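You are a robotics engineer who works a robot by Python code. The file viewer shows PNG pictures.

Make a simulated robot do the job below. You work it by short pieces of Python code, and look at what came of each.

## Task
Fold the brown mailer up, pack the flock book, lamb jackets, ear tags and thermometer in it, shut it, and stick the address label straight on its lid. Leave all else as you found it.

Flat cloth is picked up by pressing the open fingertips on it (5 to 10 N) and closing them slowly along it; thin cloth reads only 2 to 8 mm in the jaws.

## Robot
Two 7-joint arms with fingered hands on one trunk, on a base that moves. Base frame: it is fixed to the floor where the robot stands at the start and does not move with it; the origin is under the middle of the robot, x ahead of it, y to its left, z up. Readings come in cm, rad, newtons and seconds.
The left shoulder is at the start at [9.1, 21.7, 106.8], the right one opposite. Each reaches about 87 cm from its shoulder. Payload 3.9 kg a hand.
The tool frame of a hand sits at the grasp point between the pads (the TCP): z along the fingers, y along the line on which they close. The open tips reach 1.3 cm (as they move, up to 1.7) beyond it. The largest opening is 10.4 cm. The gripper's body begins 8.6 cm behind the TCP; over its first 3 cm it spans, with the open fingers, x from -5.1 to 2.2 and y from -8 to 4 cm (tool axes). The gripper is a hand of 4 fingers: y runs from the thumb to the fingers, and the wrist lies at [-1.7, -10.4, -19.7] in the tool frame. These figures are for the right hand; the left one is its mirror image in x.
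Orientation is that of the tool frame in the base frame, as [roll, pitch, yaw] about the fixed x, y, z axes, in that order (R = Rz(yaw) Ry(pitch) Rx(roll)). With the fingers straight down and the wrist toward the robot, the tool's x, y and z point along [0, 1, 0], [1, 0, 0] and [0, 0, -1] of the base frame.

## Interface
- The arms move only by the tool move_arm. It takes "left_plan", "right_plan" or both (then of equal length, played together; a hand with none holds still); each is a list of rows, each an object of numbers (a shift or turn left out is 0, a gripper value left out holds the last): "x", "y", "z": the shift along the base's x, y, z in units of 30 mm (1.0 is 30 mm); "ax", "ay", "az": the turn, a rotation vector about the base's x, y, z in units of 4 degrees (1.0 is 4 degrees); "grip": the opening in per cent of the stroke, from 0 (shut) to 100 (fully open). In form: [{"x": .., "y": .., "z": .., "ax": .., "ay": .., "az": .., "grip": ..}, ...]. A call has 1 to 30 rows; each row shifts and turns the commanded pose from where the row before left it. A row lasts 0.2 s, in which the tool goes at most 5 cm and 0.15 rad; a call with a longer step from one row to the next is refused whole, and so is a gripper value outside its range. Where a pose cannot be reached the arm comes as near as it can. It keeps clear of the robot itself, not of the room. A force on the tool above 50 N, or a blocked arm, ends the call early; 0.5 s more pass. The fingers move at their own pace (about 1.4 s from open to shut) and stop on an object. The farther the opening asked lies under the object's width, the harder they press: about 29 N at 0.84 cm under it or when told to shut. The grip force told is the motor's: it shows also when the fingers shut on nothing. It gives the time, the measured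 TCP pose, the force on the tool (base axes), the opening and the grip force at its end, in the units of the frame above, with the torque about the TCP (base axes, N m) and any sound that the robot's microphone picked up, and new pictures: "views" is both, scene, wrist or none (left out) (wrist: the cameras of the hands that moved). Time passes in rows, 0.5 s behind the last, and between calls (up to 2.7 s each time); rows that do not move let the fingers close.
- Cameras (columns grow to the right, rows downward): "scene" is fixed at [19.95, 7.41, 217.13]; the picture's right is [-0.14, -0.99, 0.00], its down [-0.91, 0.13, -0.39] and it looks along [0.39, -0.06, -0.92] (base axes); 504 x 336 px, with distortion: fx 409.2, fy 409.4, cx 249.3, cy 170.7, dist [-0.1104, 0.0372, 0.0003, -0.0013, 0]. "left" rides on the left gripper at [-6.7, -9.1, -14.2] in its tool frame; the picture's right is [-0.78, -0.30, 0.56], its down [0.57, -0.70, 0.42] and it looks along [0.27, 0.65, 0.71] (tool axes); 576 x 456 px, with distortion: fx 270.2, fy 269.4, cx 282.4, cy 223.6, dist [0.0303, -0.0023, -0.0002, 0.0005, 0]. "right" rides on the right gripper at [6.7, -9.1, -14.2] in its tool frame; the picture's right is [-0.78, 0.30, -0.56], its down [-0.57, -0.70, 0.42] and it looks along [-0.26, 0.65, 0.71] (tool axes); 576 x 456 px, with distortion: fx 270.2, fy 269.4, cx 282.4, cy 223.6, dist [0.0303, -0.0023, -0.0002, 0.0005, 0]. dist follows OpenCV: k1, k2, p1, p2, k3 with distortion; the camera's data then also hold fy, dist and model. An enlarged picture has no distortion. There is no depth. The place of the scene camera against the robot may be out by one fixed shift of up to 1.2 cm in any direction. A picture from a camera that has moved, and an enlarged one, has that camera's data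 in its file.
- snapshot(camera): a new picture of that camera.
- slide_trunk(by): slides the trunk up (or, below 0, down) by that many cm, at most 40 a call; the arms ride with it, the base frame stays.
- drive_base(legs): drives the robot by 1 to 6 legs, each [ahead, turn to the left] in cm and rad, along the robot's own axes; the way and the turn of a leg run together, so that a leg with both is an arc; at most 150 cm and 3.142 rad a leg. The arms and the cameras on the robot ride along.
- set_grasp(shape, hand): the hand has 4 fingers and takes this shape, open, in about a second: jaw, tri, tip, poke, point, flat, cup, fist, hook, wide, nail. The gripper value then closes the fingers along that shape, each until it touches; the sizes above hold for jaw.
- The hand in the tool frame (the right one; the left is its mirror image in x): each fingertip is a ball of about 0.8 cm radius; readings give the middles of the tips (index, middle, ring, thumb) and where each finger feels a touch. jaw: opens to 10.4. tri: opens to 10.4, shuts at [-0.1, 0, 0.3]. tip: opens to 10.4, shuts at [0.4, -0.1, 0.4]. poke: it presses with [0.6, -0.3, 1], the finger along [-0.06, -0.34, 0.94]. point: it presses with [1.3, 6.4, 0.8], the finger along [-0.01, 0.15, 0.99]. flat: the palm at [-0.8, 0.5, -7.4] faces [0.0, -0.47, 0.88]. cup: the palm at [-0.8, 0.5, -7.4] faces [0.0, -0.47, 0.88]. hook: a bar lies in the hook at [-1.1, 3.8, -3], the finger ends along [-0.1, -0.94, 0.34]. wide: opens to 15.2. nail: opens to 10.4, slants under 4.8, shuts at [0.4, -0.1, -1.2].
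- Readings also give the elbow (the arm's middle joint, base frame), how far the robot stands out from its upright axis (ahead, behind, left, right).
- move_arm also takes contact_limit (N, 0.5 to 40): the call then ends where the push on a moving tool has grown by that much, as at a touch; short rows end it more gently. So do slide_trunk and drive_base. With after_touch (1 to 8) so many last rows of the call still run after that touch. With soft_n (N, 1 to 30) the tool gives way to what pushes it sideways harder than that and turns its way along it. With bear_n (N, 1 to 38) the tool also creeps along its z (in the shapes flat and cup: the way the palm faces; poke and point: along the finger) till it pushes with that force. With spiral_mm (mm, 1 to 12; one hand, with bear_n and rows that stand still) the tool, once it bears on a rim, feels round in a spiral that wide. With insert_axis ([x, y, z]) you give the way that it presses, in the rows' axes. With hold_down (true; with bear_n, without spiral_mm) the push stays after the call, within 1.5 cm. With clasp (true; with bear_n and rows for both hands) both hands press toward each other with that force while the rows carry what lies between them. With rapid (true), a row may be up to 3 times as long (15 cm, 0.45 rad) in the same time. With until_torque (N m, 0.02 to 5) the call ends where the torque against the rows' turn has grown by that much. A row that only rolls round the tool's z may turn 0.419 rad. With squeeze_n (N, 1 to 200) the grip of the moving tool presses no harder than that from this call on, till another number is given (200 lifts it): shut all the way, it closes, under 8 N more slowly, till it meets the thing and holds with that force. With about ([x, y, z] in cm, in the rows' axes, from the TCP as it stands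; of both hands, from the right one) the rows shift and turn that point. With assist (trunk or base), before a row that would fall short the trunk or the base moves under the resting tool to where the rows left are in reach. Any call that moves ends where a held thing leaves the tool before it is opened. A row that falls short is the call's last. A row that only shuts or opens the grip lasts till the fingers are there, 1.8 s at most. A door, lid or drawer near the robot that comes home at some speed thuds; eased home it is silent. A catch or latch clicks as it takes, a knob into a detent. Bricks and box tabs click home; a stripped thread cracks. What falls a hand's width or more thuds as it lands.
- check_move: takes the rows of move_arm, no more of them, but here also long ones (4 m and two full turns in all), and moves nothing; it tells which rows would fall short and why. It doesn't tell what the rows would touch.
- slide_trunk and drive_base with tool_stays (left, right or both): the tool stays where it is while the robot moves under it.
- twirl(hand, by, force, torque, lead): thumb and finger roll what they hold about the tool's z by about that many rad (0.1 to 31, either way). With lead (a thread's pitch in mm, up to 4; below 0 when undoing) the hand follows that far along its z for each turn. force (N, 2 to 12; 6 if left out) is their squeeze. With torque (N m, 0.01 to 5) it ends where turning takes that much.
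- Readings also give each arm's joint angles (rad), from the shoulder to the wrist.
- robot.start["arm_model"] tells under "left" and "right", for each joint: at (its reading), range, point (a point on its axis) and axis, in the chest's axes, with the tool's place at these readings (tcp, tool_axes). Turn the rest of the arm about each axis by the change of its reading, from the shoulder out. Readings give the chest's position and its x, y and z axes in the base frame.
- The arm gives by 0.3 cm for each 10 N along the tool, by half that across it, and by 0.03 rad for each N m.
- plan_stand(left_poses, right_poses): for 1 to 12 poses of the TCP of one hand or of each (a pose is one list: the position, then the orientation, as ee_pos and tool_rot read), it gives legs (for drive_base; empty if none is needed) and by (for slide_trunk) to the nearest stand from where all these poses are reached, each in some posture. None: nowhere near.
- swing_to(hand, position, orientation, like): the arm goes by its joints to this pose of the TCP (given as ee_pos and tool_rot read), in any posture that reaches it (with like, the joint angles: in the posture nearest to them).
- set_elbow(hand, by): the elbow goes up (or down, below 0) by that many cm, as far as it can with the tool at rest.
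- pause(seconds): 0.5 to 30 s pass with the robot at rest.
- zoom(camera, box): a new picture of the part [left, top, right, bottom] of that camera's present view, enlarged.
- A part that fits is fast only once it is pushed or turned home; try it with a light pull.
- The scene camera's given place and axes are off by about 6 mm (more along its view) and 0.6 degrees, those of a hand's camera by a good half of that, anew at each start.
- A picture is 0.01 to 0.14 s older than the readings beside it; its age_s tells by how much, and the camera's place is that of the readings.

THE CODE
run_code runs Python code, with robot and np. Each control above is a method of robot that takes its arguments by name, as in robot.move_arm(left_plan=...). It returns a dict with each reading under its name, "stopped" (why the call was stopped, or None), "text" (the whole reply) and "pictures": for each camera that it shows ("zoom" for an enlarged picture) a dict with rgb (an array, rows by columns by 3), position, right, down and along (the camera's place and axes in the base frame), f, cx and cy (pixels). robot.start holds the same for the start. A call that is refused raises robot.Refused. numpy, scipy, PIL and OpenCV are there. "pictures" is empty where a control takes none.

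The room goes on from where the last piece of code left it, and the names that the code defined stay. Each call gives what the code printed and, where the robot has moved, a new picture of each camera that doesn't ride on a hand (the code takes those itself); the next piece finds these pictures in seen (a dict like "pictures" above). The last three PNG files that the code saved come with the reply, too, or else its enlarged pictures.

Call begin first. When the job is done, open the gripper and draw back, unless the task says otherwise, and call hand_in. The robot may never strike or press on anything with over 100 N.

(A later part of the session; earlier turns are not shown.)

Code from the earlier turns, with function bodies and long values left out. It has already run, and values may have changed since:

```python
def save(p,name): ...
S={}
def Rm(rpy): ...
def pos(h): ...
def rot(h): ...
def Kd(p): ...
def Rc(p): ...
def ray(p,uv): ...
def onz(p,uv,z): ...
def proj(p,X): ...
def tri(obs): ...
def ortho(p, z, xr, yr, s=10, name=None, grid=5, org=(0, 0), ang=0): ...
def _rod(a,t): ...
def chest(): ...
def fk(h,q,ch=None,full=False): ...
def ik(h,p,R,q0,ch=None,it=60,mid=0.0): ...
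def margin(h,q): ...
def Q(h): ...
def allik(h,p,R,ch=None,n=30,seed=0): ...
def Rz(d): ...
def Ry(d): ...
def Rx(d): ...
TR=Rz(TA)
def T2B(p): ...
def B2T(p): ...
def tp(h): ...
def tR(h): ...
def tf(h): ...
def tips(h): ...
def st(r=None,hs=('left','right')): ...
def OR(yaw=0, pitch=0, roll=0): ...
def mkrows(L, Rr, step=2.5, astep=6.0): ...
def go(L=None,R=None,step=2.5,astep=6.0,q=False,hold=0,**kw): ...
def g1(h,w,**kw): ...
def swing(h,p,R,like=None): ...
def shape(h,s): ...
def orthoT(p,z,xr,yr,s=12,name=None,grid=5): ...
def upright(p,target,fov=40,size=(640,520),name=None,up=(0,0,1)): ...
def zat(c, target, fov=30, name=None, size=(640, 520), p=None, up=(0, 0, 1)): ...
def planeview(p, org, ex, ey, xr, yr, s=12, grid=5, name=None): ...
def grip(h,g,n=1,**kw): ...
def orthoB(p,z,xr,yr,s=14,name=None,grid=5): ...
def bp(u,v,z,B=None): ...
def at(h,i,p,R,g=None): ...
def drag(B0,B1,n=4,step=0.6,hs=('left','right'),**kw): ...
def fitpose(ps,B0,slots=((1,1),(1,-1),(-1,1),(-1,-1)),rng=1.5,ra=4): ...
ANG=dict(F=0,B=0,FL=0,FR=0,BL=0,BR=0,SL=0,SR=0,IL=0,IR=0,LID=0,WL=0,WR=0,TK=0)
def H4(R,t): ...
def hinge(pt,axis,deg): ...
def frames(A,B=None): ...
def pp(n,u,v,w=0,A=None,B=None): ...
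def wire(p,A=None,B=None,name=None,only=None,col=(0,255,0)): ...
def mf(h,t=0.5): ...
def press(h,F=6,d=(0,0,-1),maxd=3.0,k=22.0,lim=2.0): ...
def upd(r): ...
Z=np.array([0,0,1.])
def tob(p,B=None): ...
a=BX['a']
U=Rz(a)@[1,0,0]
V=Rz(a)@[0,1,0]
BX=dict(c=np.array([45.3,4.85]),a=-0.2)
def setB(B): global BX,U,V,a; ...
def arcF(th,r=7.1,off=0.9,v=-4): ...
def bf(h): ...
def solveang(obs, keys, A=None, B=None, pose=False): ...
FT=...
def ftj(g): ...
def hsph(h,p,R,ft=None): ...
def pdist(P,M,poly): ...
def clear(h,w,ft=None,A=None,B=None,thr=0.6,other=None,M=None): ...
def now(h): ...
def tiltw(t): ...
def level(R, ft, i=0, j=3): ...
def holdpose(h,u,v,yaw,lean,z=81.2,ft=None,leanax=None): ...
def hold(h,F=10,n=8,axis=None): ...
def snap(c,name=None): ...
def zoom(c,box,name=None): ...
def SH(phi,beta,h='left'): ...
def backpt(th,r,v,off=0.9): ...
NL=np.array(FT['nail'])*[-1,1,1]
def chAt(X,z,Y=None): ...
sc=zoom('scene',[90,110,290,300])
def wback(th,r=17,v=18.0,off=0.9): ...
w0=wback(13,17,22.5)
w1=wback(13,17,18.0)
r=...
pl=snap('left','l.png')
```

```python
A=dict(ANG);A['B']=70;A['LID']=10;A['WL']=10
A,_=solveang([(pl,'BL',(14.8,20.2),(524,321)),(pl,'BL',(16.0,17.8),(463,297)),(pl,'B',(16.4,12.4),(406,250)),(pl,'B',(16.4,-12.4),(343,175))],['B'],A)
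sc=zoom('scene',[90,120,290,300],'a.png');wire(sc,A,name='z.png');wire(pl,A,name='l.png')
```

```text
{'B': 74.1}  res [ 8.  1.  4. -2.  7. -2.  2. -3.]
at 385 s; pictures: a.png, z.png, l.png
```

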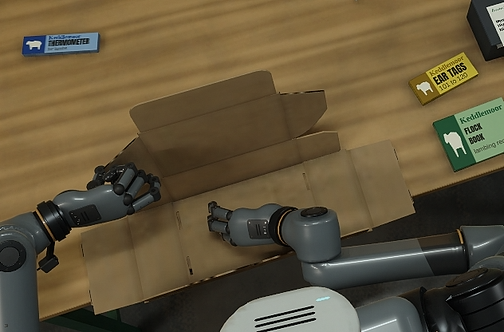

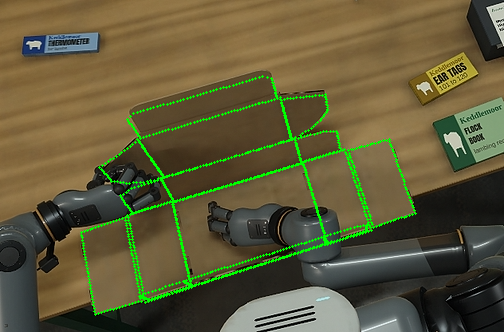

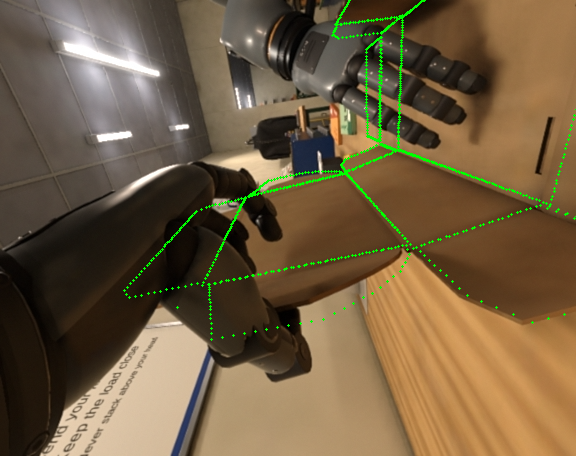

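```python
def wback(th,r=17,v=17.8,off=0.9):
    R=Rz(a)@Ry(-np.interp(th,[0,85,125],[-5,58.75,75]))@OR(-90,30);return (backpt(th,r,v,off)-R@NL[3],R,None)
q=Q('left')
for th in(100,112,120,125):
    A=dict(ANG);A.update(B=th-11,LID=8,WL=18);w=wback(th)
    q,e=ik('left',T2B(w[0]),TR@w[1],q,None,80,0.3)
    print(th,{k:v for k,v in clear('right',(tp('right'),tR('right')),None,A,thr=1.5).items() if k[0] not in('floor','table')},clear('left',w,'nail',A,other=now('right')),'e %.1f m %.2f'%(e,margin('left',q).min()))
```

```text
100 {} {('WL', 'th'): -0.2, ('hand', 'f0', 'f2p'): 10.8} e 0.0 m 0.22
112 {} {('WL', 'f2'): 0.4, ('WL', 'th'): -0.2, ('hand', 'f0', 'f2p'): 10.0} e 0.0 m 0.15
120 {} {('WL', 'f2'): 0.2, ('WL', 'th'): -0.2, ('hand', 'f0', 'f2p'): 9.7} e 0.0 m 0.13
125 {('B', 'f2'): 1.4, ('LID', 'wrist'): 1.4, ('TK', 'wrist'): 1.4} {('WL', 'f1'): 0.4, ('WL', 'f2'): 0.0, ('WL', 'th'): -0.2, ('hand', 'f0', 'f2p'): 9.7} e 0.0 m 0.12
at 385 s; pictures: none, as the robot has not moved
```

```python
for th in(100,112,121):
    r=go(L=[wback(th-5),wback(th)],step=0.8,astep=3,q=True,hold=4)
    print(th,tob(tips('left')[3]),bf('left'),bf('right'),S.get('left_touch'))
    if r['stopped'] or not S.get('left_touch'):break
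pl=snap('left','l.png');sc=zoom('scene',[90,120,290,300],'a.png')
A=dict(ANG);A.update(B=110,LID=8,WL=18);wire(pl,A,name='b.png')
```

```text
100 [ 5.97 17.79 96.94] [ 1.4  0.8 -0.6] [ 0.5  1.  13.4] [None, None, None, [-0.36, -2.62, -1.7]]
112 [ 2.82 17.82 96.29] [ 1.5 -1.2  1.3] [ 0.1  1.4 13.6] [None, None, [3.37, -0.8, -3.44], [-0.3, -2.61, -1.62]]
121 [ 0.31 17.79 95.5 ] [ 1.7 -4.8  3.6] [ 0.1  0.8 14.2] [None, None, [3.42, -0.72, -3.46], [-0.27, -2.69, -1.52]]
at 396 s; pictures: scene, l.png, a.png, b.png
```

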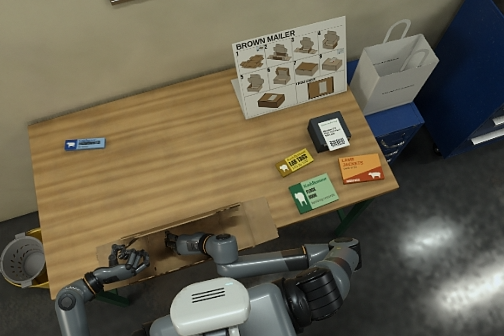

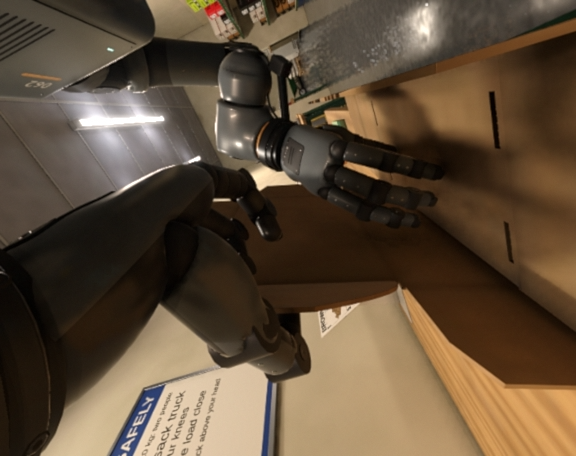

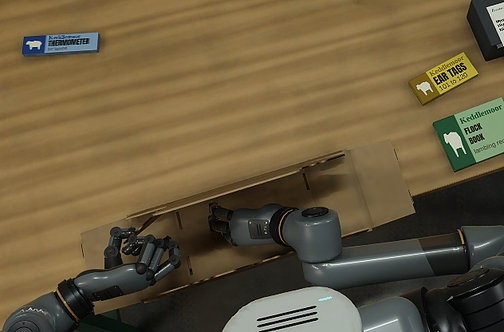

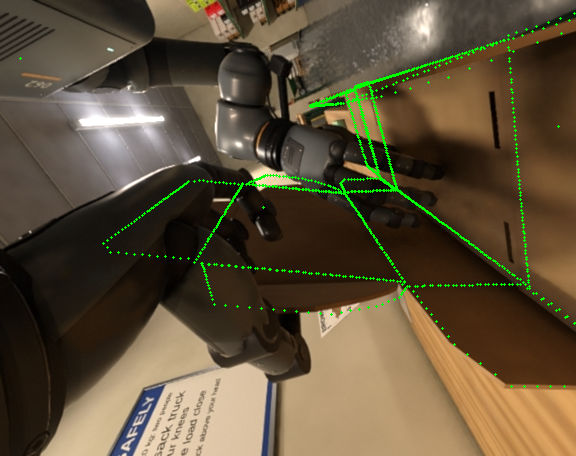

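```python
for th in(108,97,88):
    r=go(L=[wback(th)],step=0.8,astep=3,q=True,hold=3)
    print(th,tob(tips('left')[3]),bf('left'),S.get('left_touch'))
go(L=(tp('left')+V*9,),step=1.2,q=True)
go(L=(bp(2,30,96),OR(-85,10)),q=True)
pl=snap('left','l.png');sc=zoom('scene',[90,120,290,300],'a.png')
A=dict(ANG);A.update(B=87,LID=0,WL=3);wire(pl,A,name='b.png')
```

```text
108 [ 3.58 17.92 96.24] [ 0.1 -1.7  5. ] [None, None, [3.41, -0.85, -3.4], [-0.44, -2.66, -1.6]]
97 [ 7.14 17.82 97.01] [ 0.1 -0.  -0. ] None
88 [ 9.57 17.81 97.11] [-0.2 -0.  -0. ] None
at 412 s; pictures: scene, l.png, a.png, b.png
```

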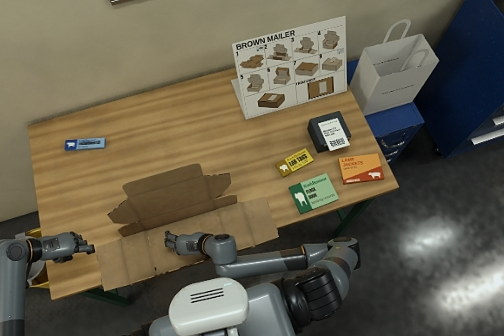

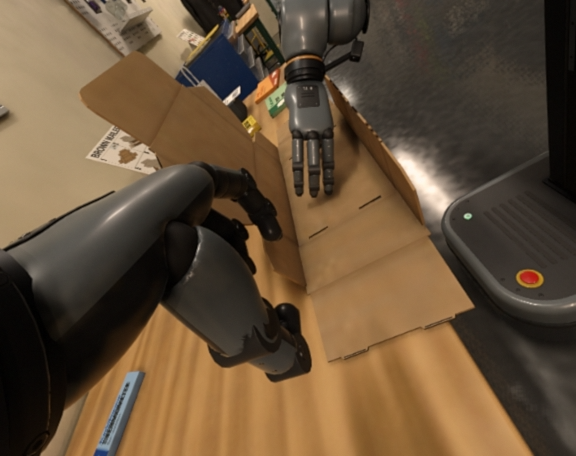

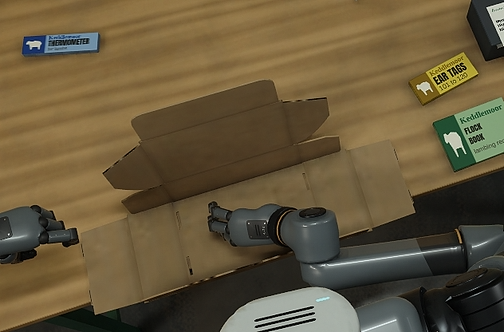

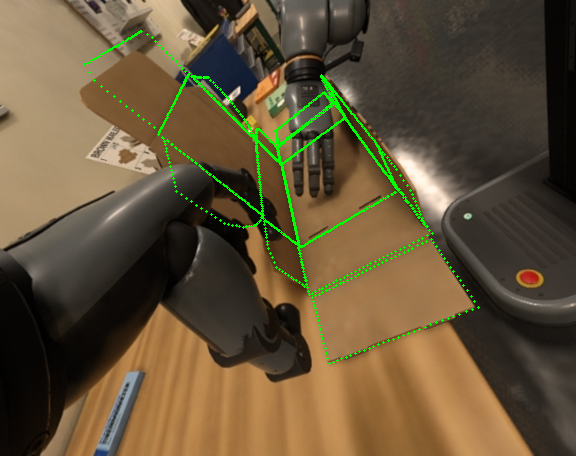

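```python
ANG.update(B=85.5,LID=0,WL=3)
shape('left','point');upd(robot.pause(seconds=1.0));print(S['left_fingertips'])
PT={'left':np.array(FT['point'][0])*[-1,1,1],'right':np.array(FT['point'][0])}
def earw(name,phi,yaw,pitch,r=6.3,z=3.6,off=0.9,h=None):
    s=1 if name[1]=='L' else -1;su=-1 if name[0]=='F' else 1;h=h or('left' if s>0 else 'right')
    A=dict(ANG);A[name]=phi;p=pp(name,su*(8.1+z),s*(12.4+r),-off,A)
    R=OR(a+yaw*s,pitch);return (p-R@PT[h],R,None)
q=Q('left')
for name,path in(('BL',[(-12,-115,35),(0,-115,35),(30,-110,35),(60,-100,35),(90,-90,35),(118,-85,35)]),('FL',[(-12,-35,35),(0,-35,35),(30,-45,35),(60,-60,35),(90,-75,35),(118,-80,35)])):
    for phi,yaw,pitch in path:
        w=earw(name,phi,yaw,pitch);A=dict(ANG);A[name]=max(phi,0)
        if name=='FL':A['BL']=93
        q,e=ik('left',T2B(w[0]),TR@w[1],q,None,80,0.3)
        print(name,phi,clear('left',w,'point',A,thr=0.9,other=now('right')),'e %.1f m %.2f'%(e,margin('left',q).min()))
```

```text
[[-1.26, 6.28, 0.04], [1.1, -0.78, -5.56], [3.01, -0.89, -6.06], [-1.77, 2.98, -2.64]]
BL -12 {('table', 'thp'): 0.7, ('hand', 'f0', 'f2'): 13.3} e 3.9 m 0.03
BL 0 {('BL', 'f0'): 0.0, ('table', 'thp'): 0.8, ('hand', 'f0', 'f2'): 13.1} e 3.5 m 0.03
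BL 30 {('BL', 'f0'): 0.0, ('hand', 'f0', 'f2'): 11.9} e 0.0 m 0.09
BL 60 {('BL', 'f0'): 0.0, ('hand', 'f0', 'f1'): 9.6} e 0.0 m 0.30
BL 90 {('BL', 'f0'): 0.0, ('hand', 'f0', 'f1'): 6.6} e 0.0 m 0.49
BL 118 {('BL', 'f0'): -0.0, ('hand', 'f0', 'f1'): 3.6} e 0.0 m 0.61
FL -12 {('hand', 'f0', 'f0p'): 14.1} e 0.0 m 0.14
FL 0 {('FL', 'f0'): -0.0, ('hand', 'f0', 'f0p'): 13.7} e 0.0 m 0.17
FL 30 {('FL', 'f0'): -0.0, ('hand', 'f0', 'f0p'): 12.1} e 0.0 m 0.32
FL 60 {('FL', 'f0'): -0.0, ('hand', 'f0', 'f0p'): 9.6} e 0.0 m 0.47
FL 90 {('FL', 'f0'): 0.0, ('hand', 'f0', 'f0'): 6.5} e 0.0 m 0.60
FL 118 {('FL', 'f0'): -0.0, ('hand', 'f0', 'f0'): 3.5} e 0.0 m 0.59
at 418 s; pictures: scene
```

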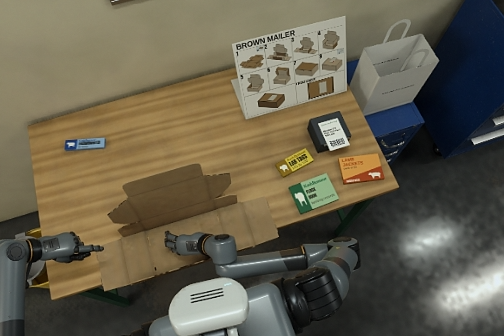

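```python
def pathok(h,ws,ft,As=None,q=None,thr=0.7,ch=None):
    q=Q(h) if q is None else q;o='right' if h=='left' else 'left'
    for i,w in enumerate(ws):
        q,e=ik(h,T2B(w[0]),TR@w[1],q,ch,80,0.3)
        print(i,clear(h,w,ft,As[i] if As else None,thr=thr,other=now(o)),'e %.1f m %.2f j%d'%(e,margin(h,q).min(),margin(h,q).argmin()+1))
path=[(-12,-100,22),(0,-100,22),(30,-98,25),(60,-95,28),(90,-90,30),(118,-85,30)]
ws=[earw('BL',*x) for x in path];pathok('left',ws,'point',[{**ANG,'BL':max(0,x[0])} for x in path],thr=1.2)
```

```text
0 {('hand', 'f0', 'f2'): 13.3} e 0.0 m 0.34 j6
1 {('BL', 'f0p'): 0.5, ('BL', 'f0'): 0.0, ('hand', 'f0', 'f2'): 13.1} e 0.0 m 0.35 j6
2 {('BL', 'f0'): 0.0, ('hand', 'f0', 'f2'): 11.9} e 0.0 m 0.38 j6
3 {('BL', 'f0'): 0.0, ('hand', 'f0', 'f1'): 9.6} e 0.0 m 0.44 j6
4 {('BL', 'f0'): 0.0, ('hand', 'f0', 'f1'): 6.6} e 0.0 m 0.55 j6
5 {('BL', 'f0'): -0.0, ('hand', 'f0', 'f1'): 3.6} e 0.0 m 0.67 j6
at 418 s; pictures: none, as the robot has not moved
```

```python
def dense(path,d=15):
    P=np.array(path,float);ph=np.linspace(P[0,0],P[-1,0],int(np.ceil(abs(P[-1,0]-P[0,0])/d))+1)
    return [(p,*[np.interp(p,P[:,0],P[:,k]) for k in range(1,P.shape[1])]) for p in ph]
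w0=earw('BL',-14,-100,22)
go(L=[(w0[0]+V*8+Z*7,w0[1]),(w0[0]+V*5,w0[1]),w0],q=True,step=2)
print(tob(tips('left')[0]),S.get('left_touch'),mf('right'))
D=dense(path,13)
for seg in(D[1:5],D[5:8],D[8:]):
    r=go(L=[earw('BL',*x) for x in seg],step=0.6,astep=3,q=True,hold=3)
    print(seg[-1][0],tob(tips('left')[0]),bf('left'),S.get('left_touch'))
    if r['stopped']:break
pl=snap('left','l.png');sc=zoom('scene',[100,160,240,300],'a.png')
```

```text
[10.63 18.57 83.48] None [ 0.42  0.76 14.97]
40.0 [ 5.01 17.82 83.69] [0.8 0.8 0. ] [[-1.82, 6.9, 0.66], None, None, None]
79.0 [ 2.53 14.63 84.03] [ 0.7  0.8 -0.3] [[-1.81, 6.98, 0.61], None, None, None]
118.0 [ 2.37 10.01 84.33] [-0.3  0.5  0.3] [[-0.86, 7.08, 0.52], None, None, None]
at 436 s; pictures: scene, l.png, a.png
```

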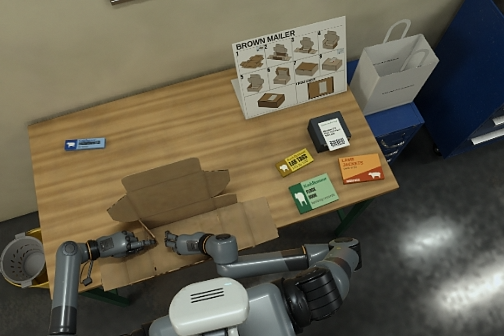

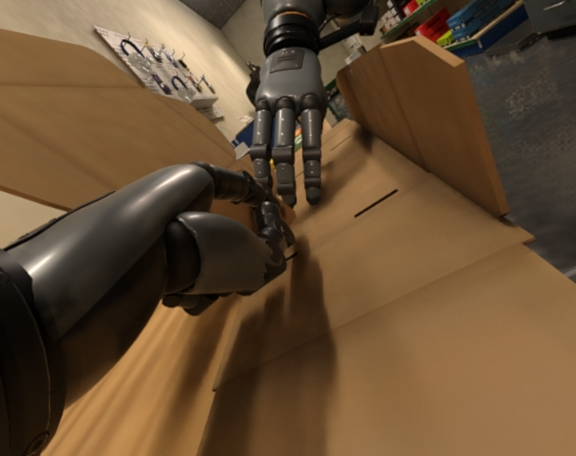

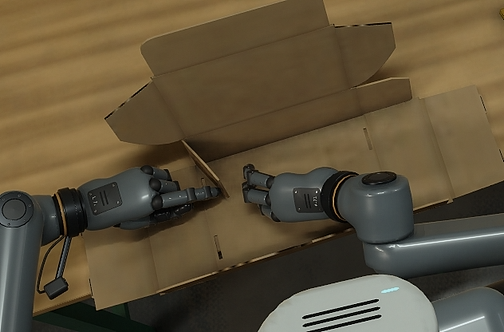

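```python
go(L=[earw('BL',100,-88,30),earw('BL',80,-88,30)],step=0.7,q=True)
go(L=[(tp('left')+V*5+Z*3,),(bp(0,30,90),OR(-80,15))],q=True)
pl=snap('left','l.png');sc=zoom('scene',[100,160,240,300],'a.png')
A=dict(ANG);A.update(BL=93);wire(sc,A,name='b.png',only=['BL','B','floor','F','FL'])
```

```text
at 444 s; pictures: scene, l.png, a.png, b.png
```

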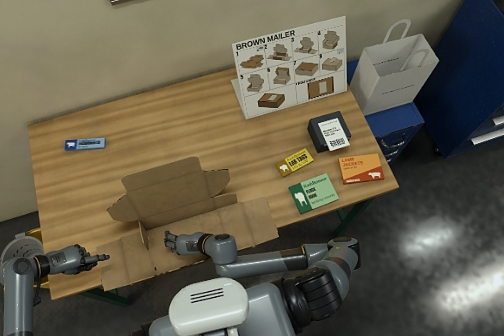

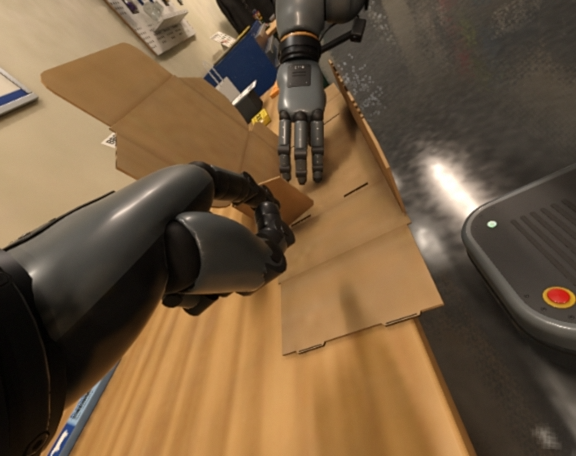

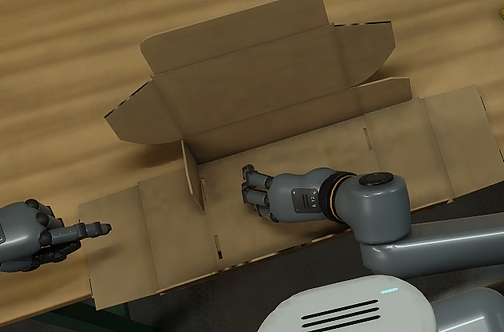

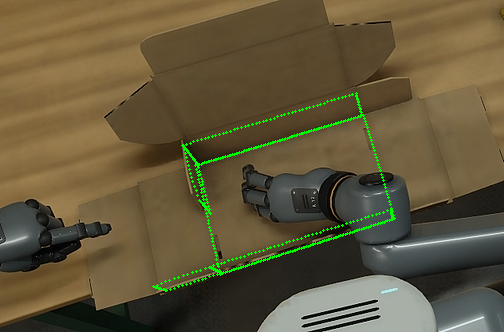

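```python
ANG['BL']=89
A,_=solveang([(pl,'FR',(-16.0,-17.8),(335,61)),(pl,'FL',(-8.45,20.2),(409,221)),(pl,'FL',(-14.8,20.2),(404,210))],['F'])
wire(pl,A,name='b.png')
path=[(-14,-45,25),(0,-45,25),(30,-52,25),(60,-65,28),(90,-75,30),(121,-82,30)]
ws=[earw('FL',*x) for x in path];pathok('left',ws,'point',[{**ANG,'FL':max(0,x[0])} for x in path],thr=1.0)
```

```text
{'F': 86.8}  res [ -9.  -2.  -1.  -8. -19. -44.]
0 {('hand', 'f0', 'f0p'): 14.1} e 0.0 m 0.15 j4
1 {('FL', 'f0'): -0.0, ('hand', 'f0', 'f0p'): 13.6} e 0.0 m 0.16 j4
2 {('FL', 'f0'): -0.0, ('hand', 'f0', 'f0p'): 12.0} e 0.0 m 0.25 j4
3 {('FL', 'f0'): -0.0, ('hand', 'f0', 'f0p'): 9.6} e 0.0 m 0.42 j4
4 {('FL', 'f0'): 0.0, ('hand', 'f0', 'f0'): 6.4} e 0.0 m 0.52 j4
5 {('FL', 'f0'): -0.0, ('BL', 'f1p'): 0.9, ('BL', 'f1'): 0.9, ('hand', 'f0', 'f0'): 3.1} e 0.0 m 0.53 j4
at 444 s; pictures: b.png
```

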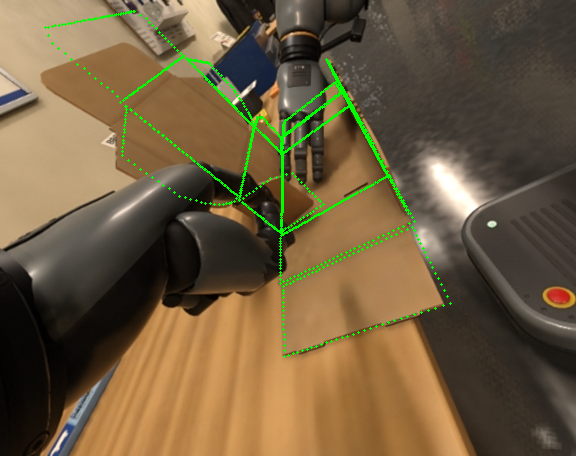

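```python
def sideview(c,v,name,xr=(-14,16),yr=(-1,14),s=28,p=None):
    sg=-1 if v>0 else 1
    ctr=bp(np.mean(xr)*sg,v,80.1+np.mean(yr))
    z=zat(c,ctr,75,size=(1100,900),p=p)
    return planeview(z,bp(0,v,80.1),U*sg,Z,xr,yr,s,2,name)
sideview('left',12.4,'a.png',(-14,14),(-1,16))
A=dict(ANG)
A,_=solveang([(sc,'LID',(32.5,11.8),(152,75)),(sc,'LID',(32.5,-11.8),(334,26)),(sc,'B',(16.4,12.4),(182,141)),(sc,'BR',(14.8,-20.2),(410,78)),(pl,'LID',(32.5,11.8),(113,127)),(pl,'LID',(32.5,-11.8),(176,77))],['B','LID'],A)
```

```text
{'B': 83.0, 'LID': -8.1}  res [-3.  0. -2. -3. -0.  1. -1.  2. -5. -2. -2. -5.]
at 446 s; pictures: a.png
```

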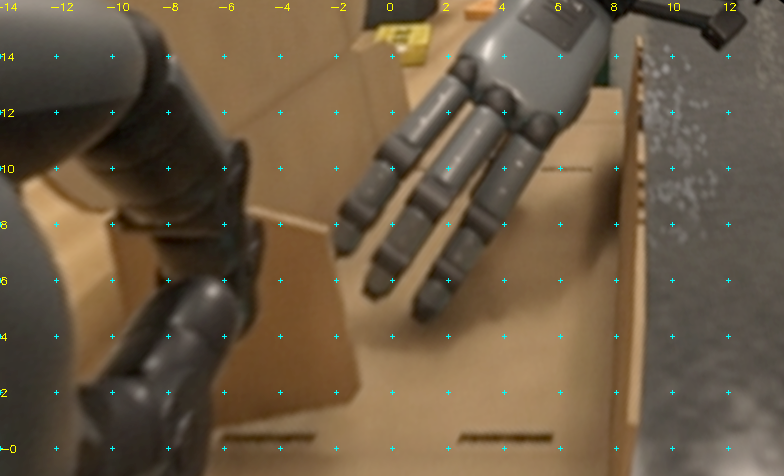

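```python
ANG.update(B=81,LID=-5,F=85)
w0=earw('FL',-14,-50,25)
path=[(-14,-50,25),(0,-50,25),(30,-55,25),(60,-65,28),(90,-75,30),(121,-82,30)]
go(L=[(w0[0]+V*7+Z*7,w0[1]),(w0[0]+V*5,w0[1]),w0],q=True,step=2)
print(tob(tips('left')[0]),S.get('left_touch'),mf('right'))
D=dense(path,13)
for seg in(D[1:5],D[5:8],D[8:]):
    r=go(L=[earw('FL',*x) for x in seg],step=0.6,astep=3,q=True,hold=3)
    print(seg[-1][0],tob(tips('left')[0]),bf('left'),S.get('left_touch'))
    if r['stopped']:break
sc=zoom('scene',[100,160,240,300],'a.png')
go(L=[earw('FL',100,-80,30),earw('FL',80,-80,30)],step=0.7,q=True)
go(L=[(tp('left')+V*5+Z*3,),(bp(5,27,94),OR(-100,5))],q=True)
pl=snap('left','l.png');sc=zoom('scene',[100,160,240,300],'b.png')
```

```text
[-11.12  18.44  83.41] None [-0.83  1.7  14.38]
35.09090909090909 [-5.53 18.14 84.08] [-0.8  0.2 -0.1] [[-0.96, 7.07, 0.53], None, None, None]
71.9090909090909 [-2.82 15.26 84.03] [-0.6  0.5 -0.1] [[-0.92, 7.02, 0.59], None, None, None]
121.0 [-2.58 10.2  84.2 ] [-0.1  0.9 -0.2] [[-1.79, 6.94, 0.54], None, None, None]
at 470 s; pictures: scene, a.png, l.png, b.png
```

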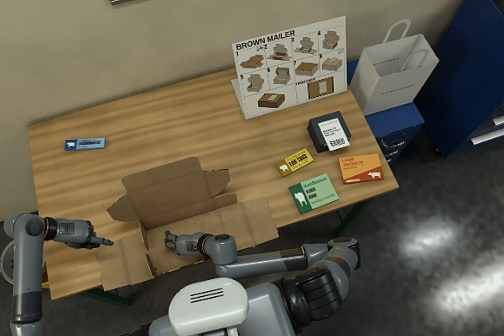

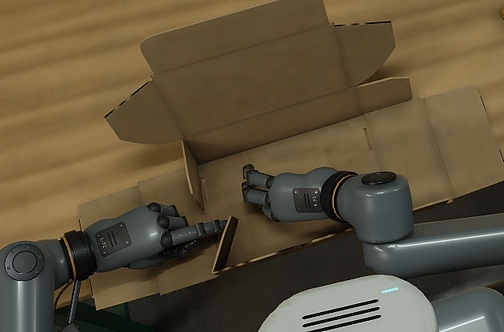

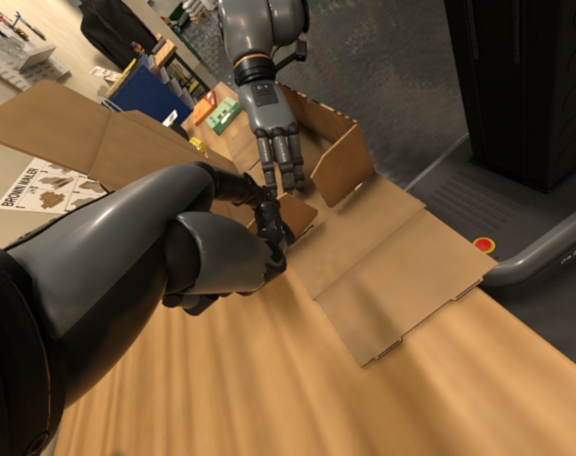

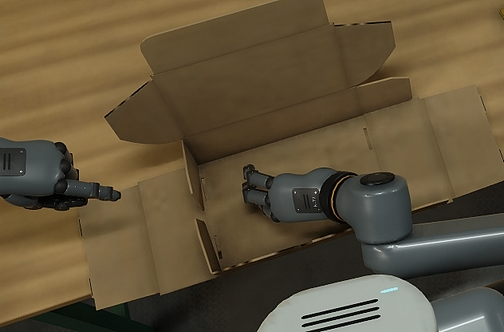

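```python
ANG.update(FL=91,BL=89)
go(R=[(tp('right')+Z*1.5,None,100),holdpose('right',0.5,-6,90,10,83),holdpose('right',0.5,-6,90,10,81.4)],q=True,step=1.5,astep=4)
hold('right',15,12,(0,0,-1))
shape('left','nail');grip('left',44)
pl=snap('left');B=fitpose([pl],BX,slots=((-1,1),(1,1)))
NT={'left':np.array(FT['nail'][3])*[-1,1,1],'right':np.array(FT['nail'][3])}
def sidew(s,th,u=-6.6,r=16.0,off=0.9,pitch=None,h=None):
    h=h or('left' if s>0 else 'right');t=np.radians(th)
    p=bp(u,s*(12.7+r*np.cos(t)+off*np.sin(t)),80.1+r*np.sin(t)-off*np.cos(t))
    R=OR(a-90*s,np.interp(th,[0,95],[30,8]) if pitch is None else pitch);return (p-R@NT[h],R,None)
ths=[-2,15,30,50,70,90]
pathok('left',[sidew(1,-2,r=19.5)]+[sidew(1,t) for t in ths],'nail',[ANG]+[{**ANG,'SL':max(0,t)} for t in ths])
```

```text
| left_mean force: [-0.02, 0.02, 0.19]
  | right_mean force: [-0.25, -1.45, 14.4]
  | right_touch: [[1.5, 5.88, 0.95], -, -, [0.11, -6.17, 0.76]]
R p [38.95 -1.12 81.22] rpy [-10.  -2.  90.] F [ 0.7 -0.3 14.3] open 10.03 gF 0.0 qm 0.29(j4)
fit [38.14  4.47  0.1 ] score 0.22
0 {('IL', 'f0'): 0.4, ('hand', 'f0p', 'f0p'): 25.8} e 0.0 m 0.38 j6
1 {('IL', 'f0'): 0.6, ('IL', 'th'): -0.1, ('hand', 'f0p', 'f0p'): 22.4} e 0.0 m 0.46 j6
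2 {('IL', 'th'): -0.2, ('hand', 'f0p', 'f0p'): 22.2} e 0.0 m 0.49 j6
3 {('IL', 'th'): -0.1, ('hand', 'f0', 'f0p'): 21.6} e 0.0 m 0.43 j4
4 {('IL', 'th'): 0.0, ('hand', 'f0', 'f0p'): 19.8} e 0.0 m 0.23 j4
5 {('IL', 'th'): 0.0, ('hand', 'f0', 'palm'): 17.0} e 0.0 m 0.07 j4
6 {('IL', 'th'): 0.0, ('hand', 'f2p', 'palm'): 12.9} e 6.3 m 0.03 j4
at 481 s; pictures: scene
```

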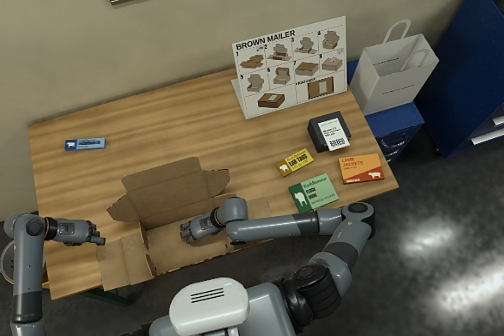

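```python
r=upd(robot.slide_trunk(by=8,tool_stays='right'))
r=upd(robot.drive_base(legs=[[-6,0]],tool_stays='right'));st(r)
hold('right',15,10,(0,0,-1))
pathok('left',[sidew(1,-2,r=19.5)]+[sidew(1,t) for t in ths],'nail',[ANG]+[{**ANG,'SL':max(0,t)} for t in ths])
go(L=(bp(3,30,92),OR(-100,5)),q=True)
pl=snap('left');B=fitpose([pl],BX,slots=((-1,1),(1,1)));wire(pl,name='l.png')
```

```text
| right_touch: [[1.59, 5.82, 1.05], -, -, [0.23, -6.71, 0.7]]
L p [ 37.25  31.79 102.29] rpy [   0.   -5. -100.] F [ 0.2 -0.7 -0.7] open 4.52 gF 0.1 qm 0.31(j6)
R p [38.97 -1.4  81.31] rpy [-10.  -3.  89.] F [-0.9 -2.7 16.1] open 9.26 gF 0.0 qm 0.66(j4)
  | left_mean force: [0.06, -0.01, -0.03]
  | right_mean force: [-0.12, -2.49, 15.15]
  | right_touch: [[1.56, 5.79, 1.1], -, -, [0.29, -6.67, 0.75]]
R p [38.98 -1.4  81.32] rpy [-10.  -2.  89.] F [-0.4 -3.7 15.2] open 9.16 gF 0.1 qm 0.66(j4)
0 {('IL', 'f0'): 0.4, ('hand', 'f0p', 'f0p'): 25.8} e 0.0 m 0.35 j6
1 {('IL', 'f0'): 0.6, ('IL', 'th'): -0.1, ('hand', 'f0p', 'f0p'): 22.4} e 0.0 m 0.42 j6
2 {('IL', 'th'): -0.2, ('hand', 'f0p', 'f0p'): 22.3} e 0.0 m 0.50 j6
3 {('IL', 'th'): -0.1, ('hand', 'f0', 'f0p'): 21.6} e 0.0 m 0.57 j6
4 {('IL', 'th'): 0.0, ('hand', 'f0', 'f0p'): 19.8} e 0.0 m 0.54 j4
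5 {('IL', 'th'): 0.0, ('hand', 'f0', 'palm'): 17.0} e 0.0 m 0.35 j4
6 {('IL', 'th'): 0.0, ('hand', 'f2p', 'palm'): 12.9} e 0.0 m 0.23 j4
fit [38.27  4.55  0.71] score 0.21
at 493 s; pictures: scene, l.png
```

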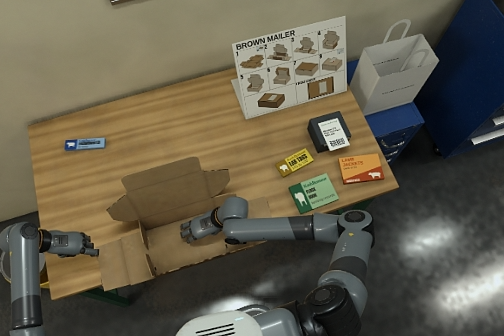

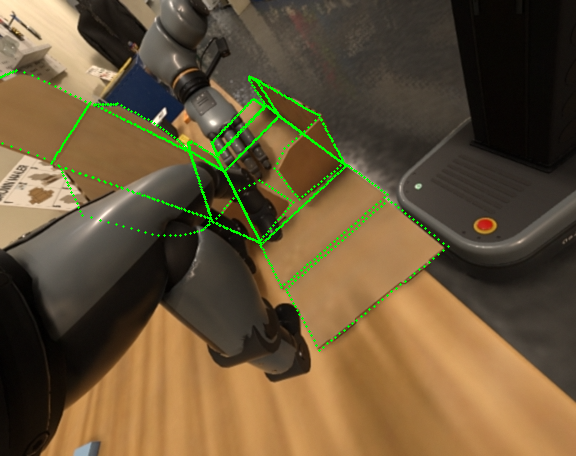

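```python
w0=sidew(1,-1.2,r=19.0,pitch=32);w1=sidew(1,-1.5,r=16.0,pitch=32)
go(L=[(w0[0]+Z*7,w0[1]),w0],q=True,step=1.5);print(tob(tips('left')),S.get('left_touch'))
go(L=w1,q=True,step=0.6);print(tob(tips('left')[3]),S.get('left_touch'))
for seg in([5,10],[20,30],[40,50]):
    r=go(L=[sidew(1,t,r=15.9) for t in seg],step=0.8,astep=3,q=True,hold=3)
    print(seg[-1],tob(tips('left')[3]),bf('left'),bf('right'),S.get('left_touch'))
    if r['stopped'] or not S.get('left_touch'):break
pl=snap('left','l.png');pr=snap('right','r.png')
```

```text
[[-7.66 26.54 81.85]
 [-5.46 31.1  83.03]
 [-3.5  31.86 83.47]
 [-6.51 31.66 78.66]] None
[-6.52 28.82 78.65] None
10 [-6.53 28.46 81.93] [ 0.3  0.2 -0.7] [-0.3 -2.5 15.2] [None, None, None, [-0.07, -2.6, -1.8]]
30 [-6.69 27.01 87.26] [-0.2 -0.  -0.8] [-0.9 -3.1 15.1] [None, None, None, [-0.02, -2.45, -1.73]]
50 [-6.54 23.6  91.44] [0.7 0.8 0. ] [-0.7 -3.1 15.2] [None, None, None, [-0.12, -2.37, -1.57]]
at 509 s; pictures: scene, l.png, r.png
```

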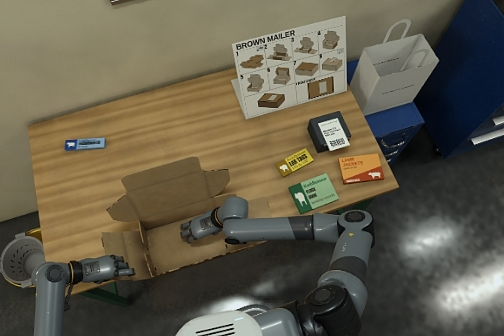

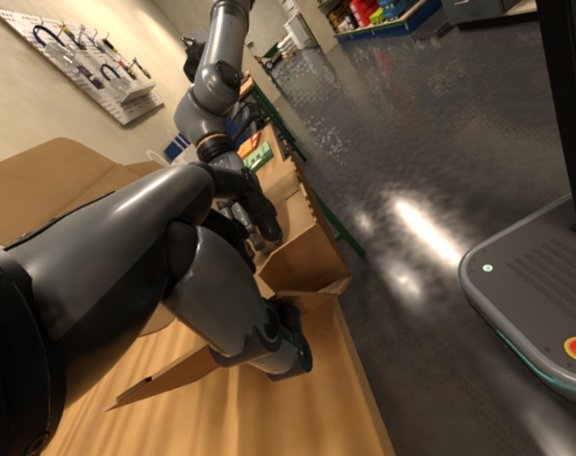

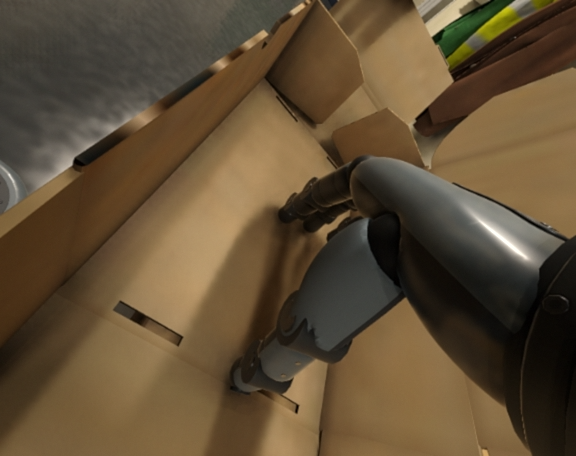

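```python
sc=zoom('scene',[90,190,190,300],'a.png')
A=dict(ANG);A.update(SL=38,IL=25)
A,_=solveang([(pl,'IL',(7.65,29.9),(106,409)),(pl,'SL',(-8.25,21.1),(342,294))],['SL','IL'],A)
wire(pl,A,name='l.png',only=['SL','IL','FL']);wire(sc,A,name='b.png',only=['SL','IL','FL'])
```

```text
{'SL': 40.9, 'IL': 20.6}  res [-5.  0.  3.  1.]
at 511 s; pictures: a.png, l.png, b.png
```

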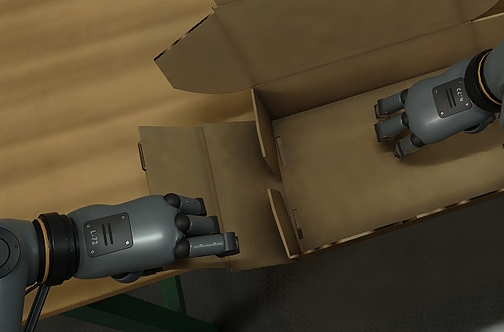

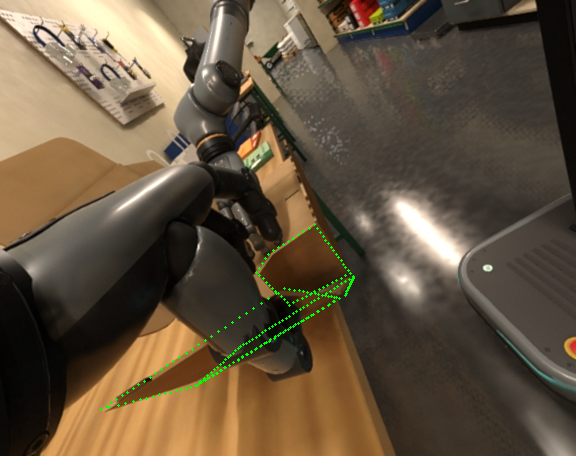

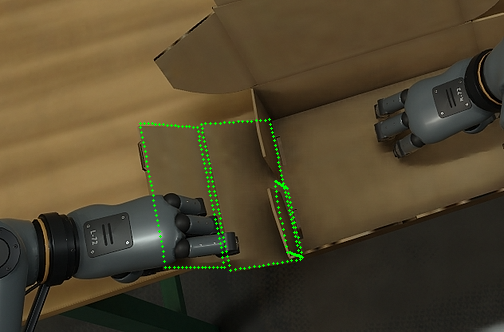

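```python
def innerw(s,SA,IA,u=-6.6,r=7.0,off=0.9,pitch=10,h=None):
    n='L' if s>0 else 'R';h=h or('left' if s>0 else 'right');A={**ANG,'S'+n:SA,'I'+n:IA}
    p=pp('I'+n,u,s*(21.7+r),-off,A);R=OR(a-90*s,pitch);return (p-R@NT[h],R,None)
print(tob(tips('left')[3]),tob(innerw(1,41,21)[0]+OR(a-90,10)@NT['left']))
pth=[(50,21,17),(60,21,15),(70,21,12),(80,21,10),(90,21,8),(90,38,5),(90,55,2),(90,70,0),(90,82,-2)]
pathok('left',[innerw(1,x,y,pitch=p) for x,y,p in pth],'nail',[{**ANG,'SL':x,'IL':y} for x,y,p in pth],thr=0.3)
for seg in(pth[:3],pth[3:5]):
    r=go(L=[innerw(1,x,y,pitch=p) for x,y,p in seg],step=0.7,astep=3,q=True,hold=3)
    print(seg[-1],tob(tips('left')[3]),bf('left'),bf('right'),S.get('left_touch'))
    if r['stopped'] or not S.get('left_touch'):break
pl=snap('left','l.png');pr=snap('right','r.png');sc=zoom('scene',[90,190,190,300],'a.png')
```

```text
[-6.54 23.6  91.44] [-6.6  23.49 91.84]
0 {('IL', 'th'): 0.0, ('hand', 'f0', 'f0p'): 18.6} e 0.0 m 0.45 j4
1 {('IL', 'th'): 0.0, ('hand', 'f0', 'palm'): 17.1} e 0.0 m 0.36 j4
2 {('IL', 'th'): -0.0, ('hand', 'f0', 'palm'): 15.1} e 0.0 m 0.29 j4
3 {('IL', 'th'): -0.0, ('hand', 'f2p', 'palm'): 13.0} e 0.0 m 0.23 j4
4 {('IL', 'th'): -0.0, ('hand', 'f2p', 'palm'): 10.7} e 0.0 m 0.20 j4
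5 {('IL', 'th'): 0.0, ('hand', 'f2p', 'palm'): 8.4} e 0.0 m 0.19 j4
6 {('IL', 'th'): -0.0, ('hand', 'f2p', 'palm'): 6.0} e 0.0 m 0.21 j4
7 {('IL', 'th'): 0.0, ('hand', 'f2p', 'palm'): 4.0} e 0.0 m 0.24 j4
8 {('IL', 'th'): -0.0, ('hand', 'f2p', 'palm'): 2.4} e 0.0 m 0.27 j4
(70, 21, 12) [-6.38 16.56 95.73] [ 0.   0.7 -0.4] [-0.6 -3.  15.1] [None, None, None, [0.01, -2.35, -1.11]]
(90, 21, 8) [-6.76 11.06 95.89] [ 0.3  1.4 -0. ] [-0.6 -3.  15.3] [None, None, None, [0.56, -2.5, -0.49]]
at 522 s; pictures: scene, l.png, r.png, a.png
```

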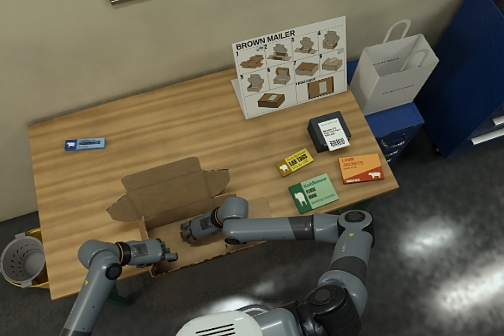

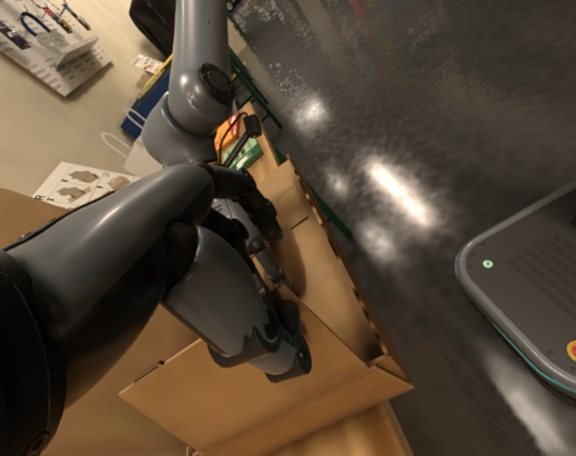

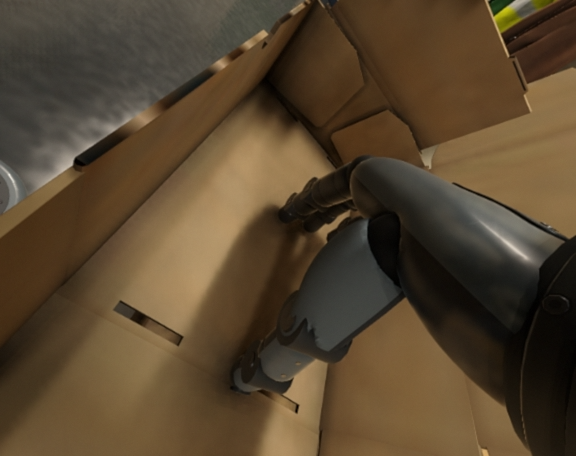

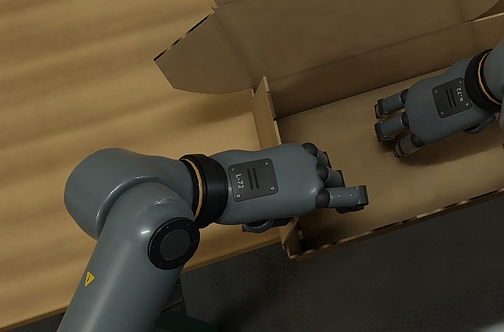

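```python
A=dict(ANG);A.update(SL=80,IL=45)
A,_=solveang([(pl,'IL',(7.65,29.9),(120,394)),(pl,'SL',(-8.25,21.1),(414,387)),(pr,'IL',(7.65,29.9),(530,110)),(pr,'SL',(8.25,21.1),(418,151))],['SL','IL'],A)
wire(pl,A,name='l.png',only=['SL','IL','FL','F']);wire(pr,A,name='r.png',only=['SL','IL','FL','BL'])
print(tob(tips('left')[3]),tob(innerw(1,A['SL'],A['IL'])[0]+OR(a-90,10)@NT['left']))
```

```text
{'SL': 80.6, 'IL': 39.6}  res [  3.   9. -25.   3.  -8.   6.   3.  -3.]
[-6.76 11.06 95.89] [-6.6  11.22 95.48]
at 522 s; pictures: l.png, r.png
```

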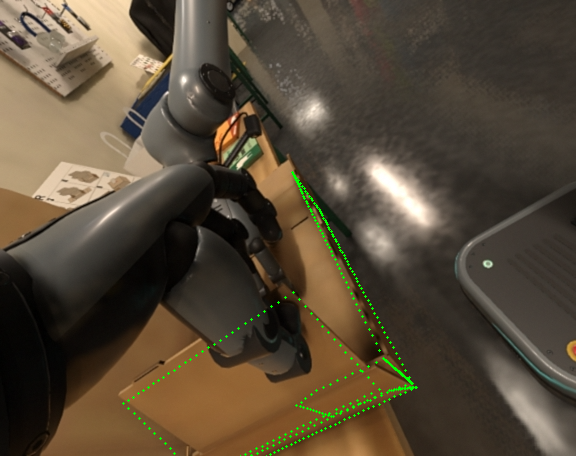

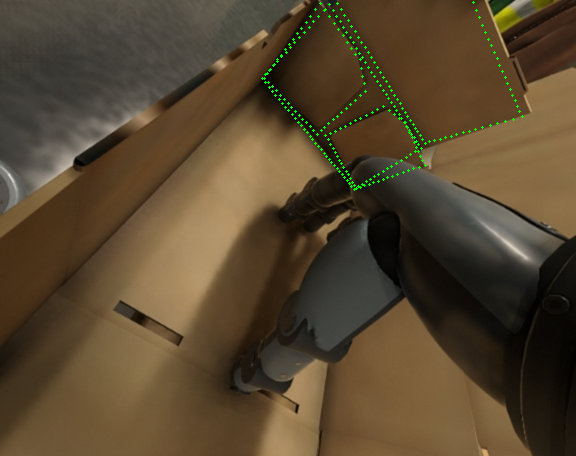

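```python
pth=[(88,38,6),(90,48,4),(90,60,2),(90,72,0)]
for seg in(pth[:2],pth[2:]):
    r=go(L=[innerw(1,x,y,pitch=p,r=6.7) for x,y,p in seg],step=0.6,astep=3,q=True,hold=3)
    print(seg[-1],tob(tips('left')[3]),bf('left'),bf('right'),S.get('left_touch'))
    if r['stopped'] or not S.get('left_touch'):break
pl=snap('left','l.png');zat('right',bp(0,12,86),45,'r.png')
```

```text
(90, 48, 4) [-6.34  8.18 94.24] [0.2 1.3 0.9] [-0.5 -3.1 15.3] [None, None, None, [0.44, -2.64, -0.47]]
(90, 72, 0) [-6.68  6.09 91.78] [-0.5  0.8  1.3] [-0.1 -2.9 15.5] [None, None, None, [-0.6, -2.58, -0.39]]
at 530 s; pictures: scene, l.png, r.png
```

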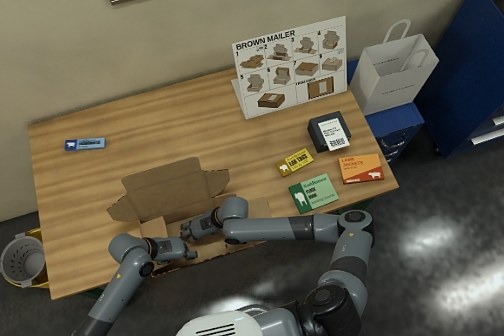

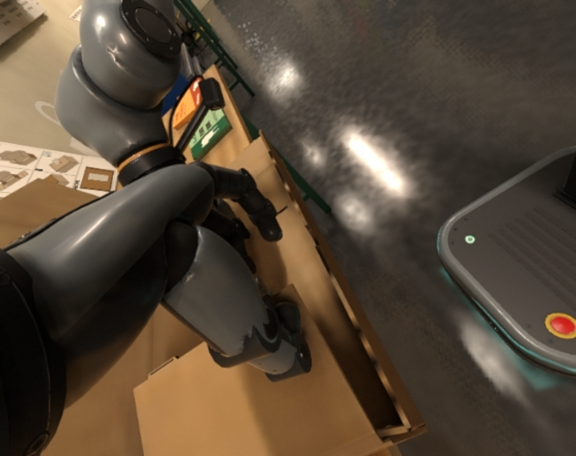

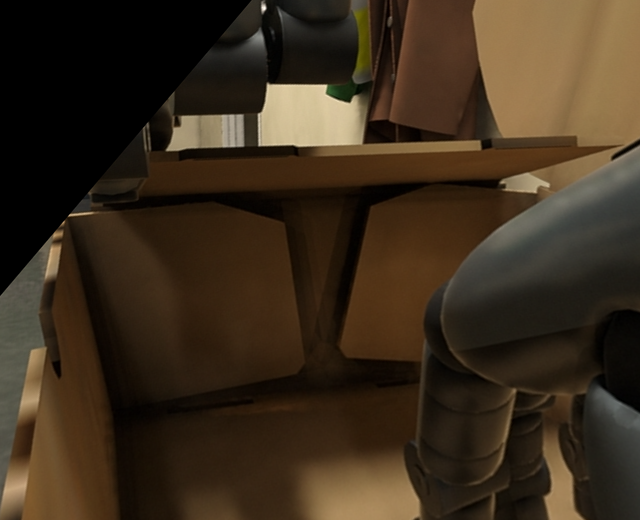

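```python
go(L=[innerw(1,x,y,pitch=p,r=6.7) for x,y,p in[(88,55,2),(80,40,5),(68,30,8),(58,22,10)]],step=0.9,astep=3,q=True,hold=2);print(S.get('left_touch'))
go(L=[(tp('left')+Z*4+V*1,),(bp(-3,26,101),OR(a-90,10))],q=True)
shape('left','jaw')
go(L=(bp(4,29,93),OR(a-105,10)),q=True)
pl=snap('left','l.png');pr=snap('right');zat('right',bp(0,12,88),55,'r.png',p=pr);sc=zoom('scene',[90,190,190,300],'a.png')
```

```text
[None, [1.09, 1.13, -2.17], None, None]
at 544 s; pictures: scene, l.png, r.png, a.png
```

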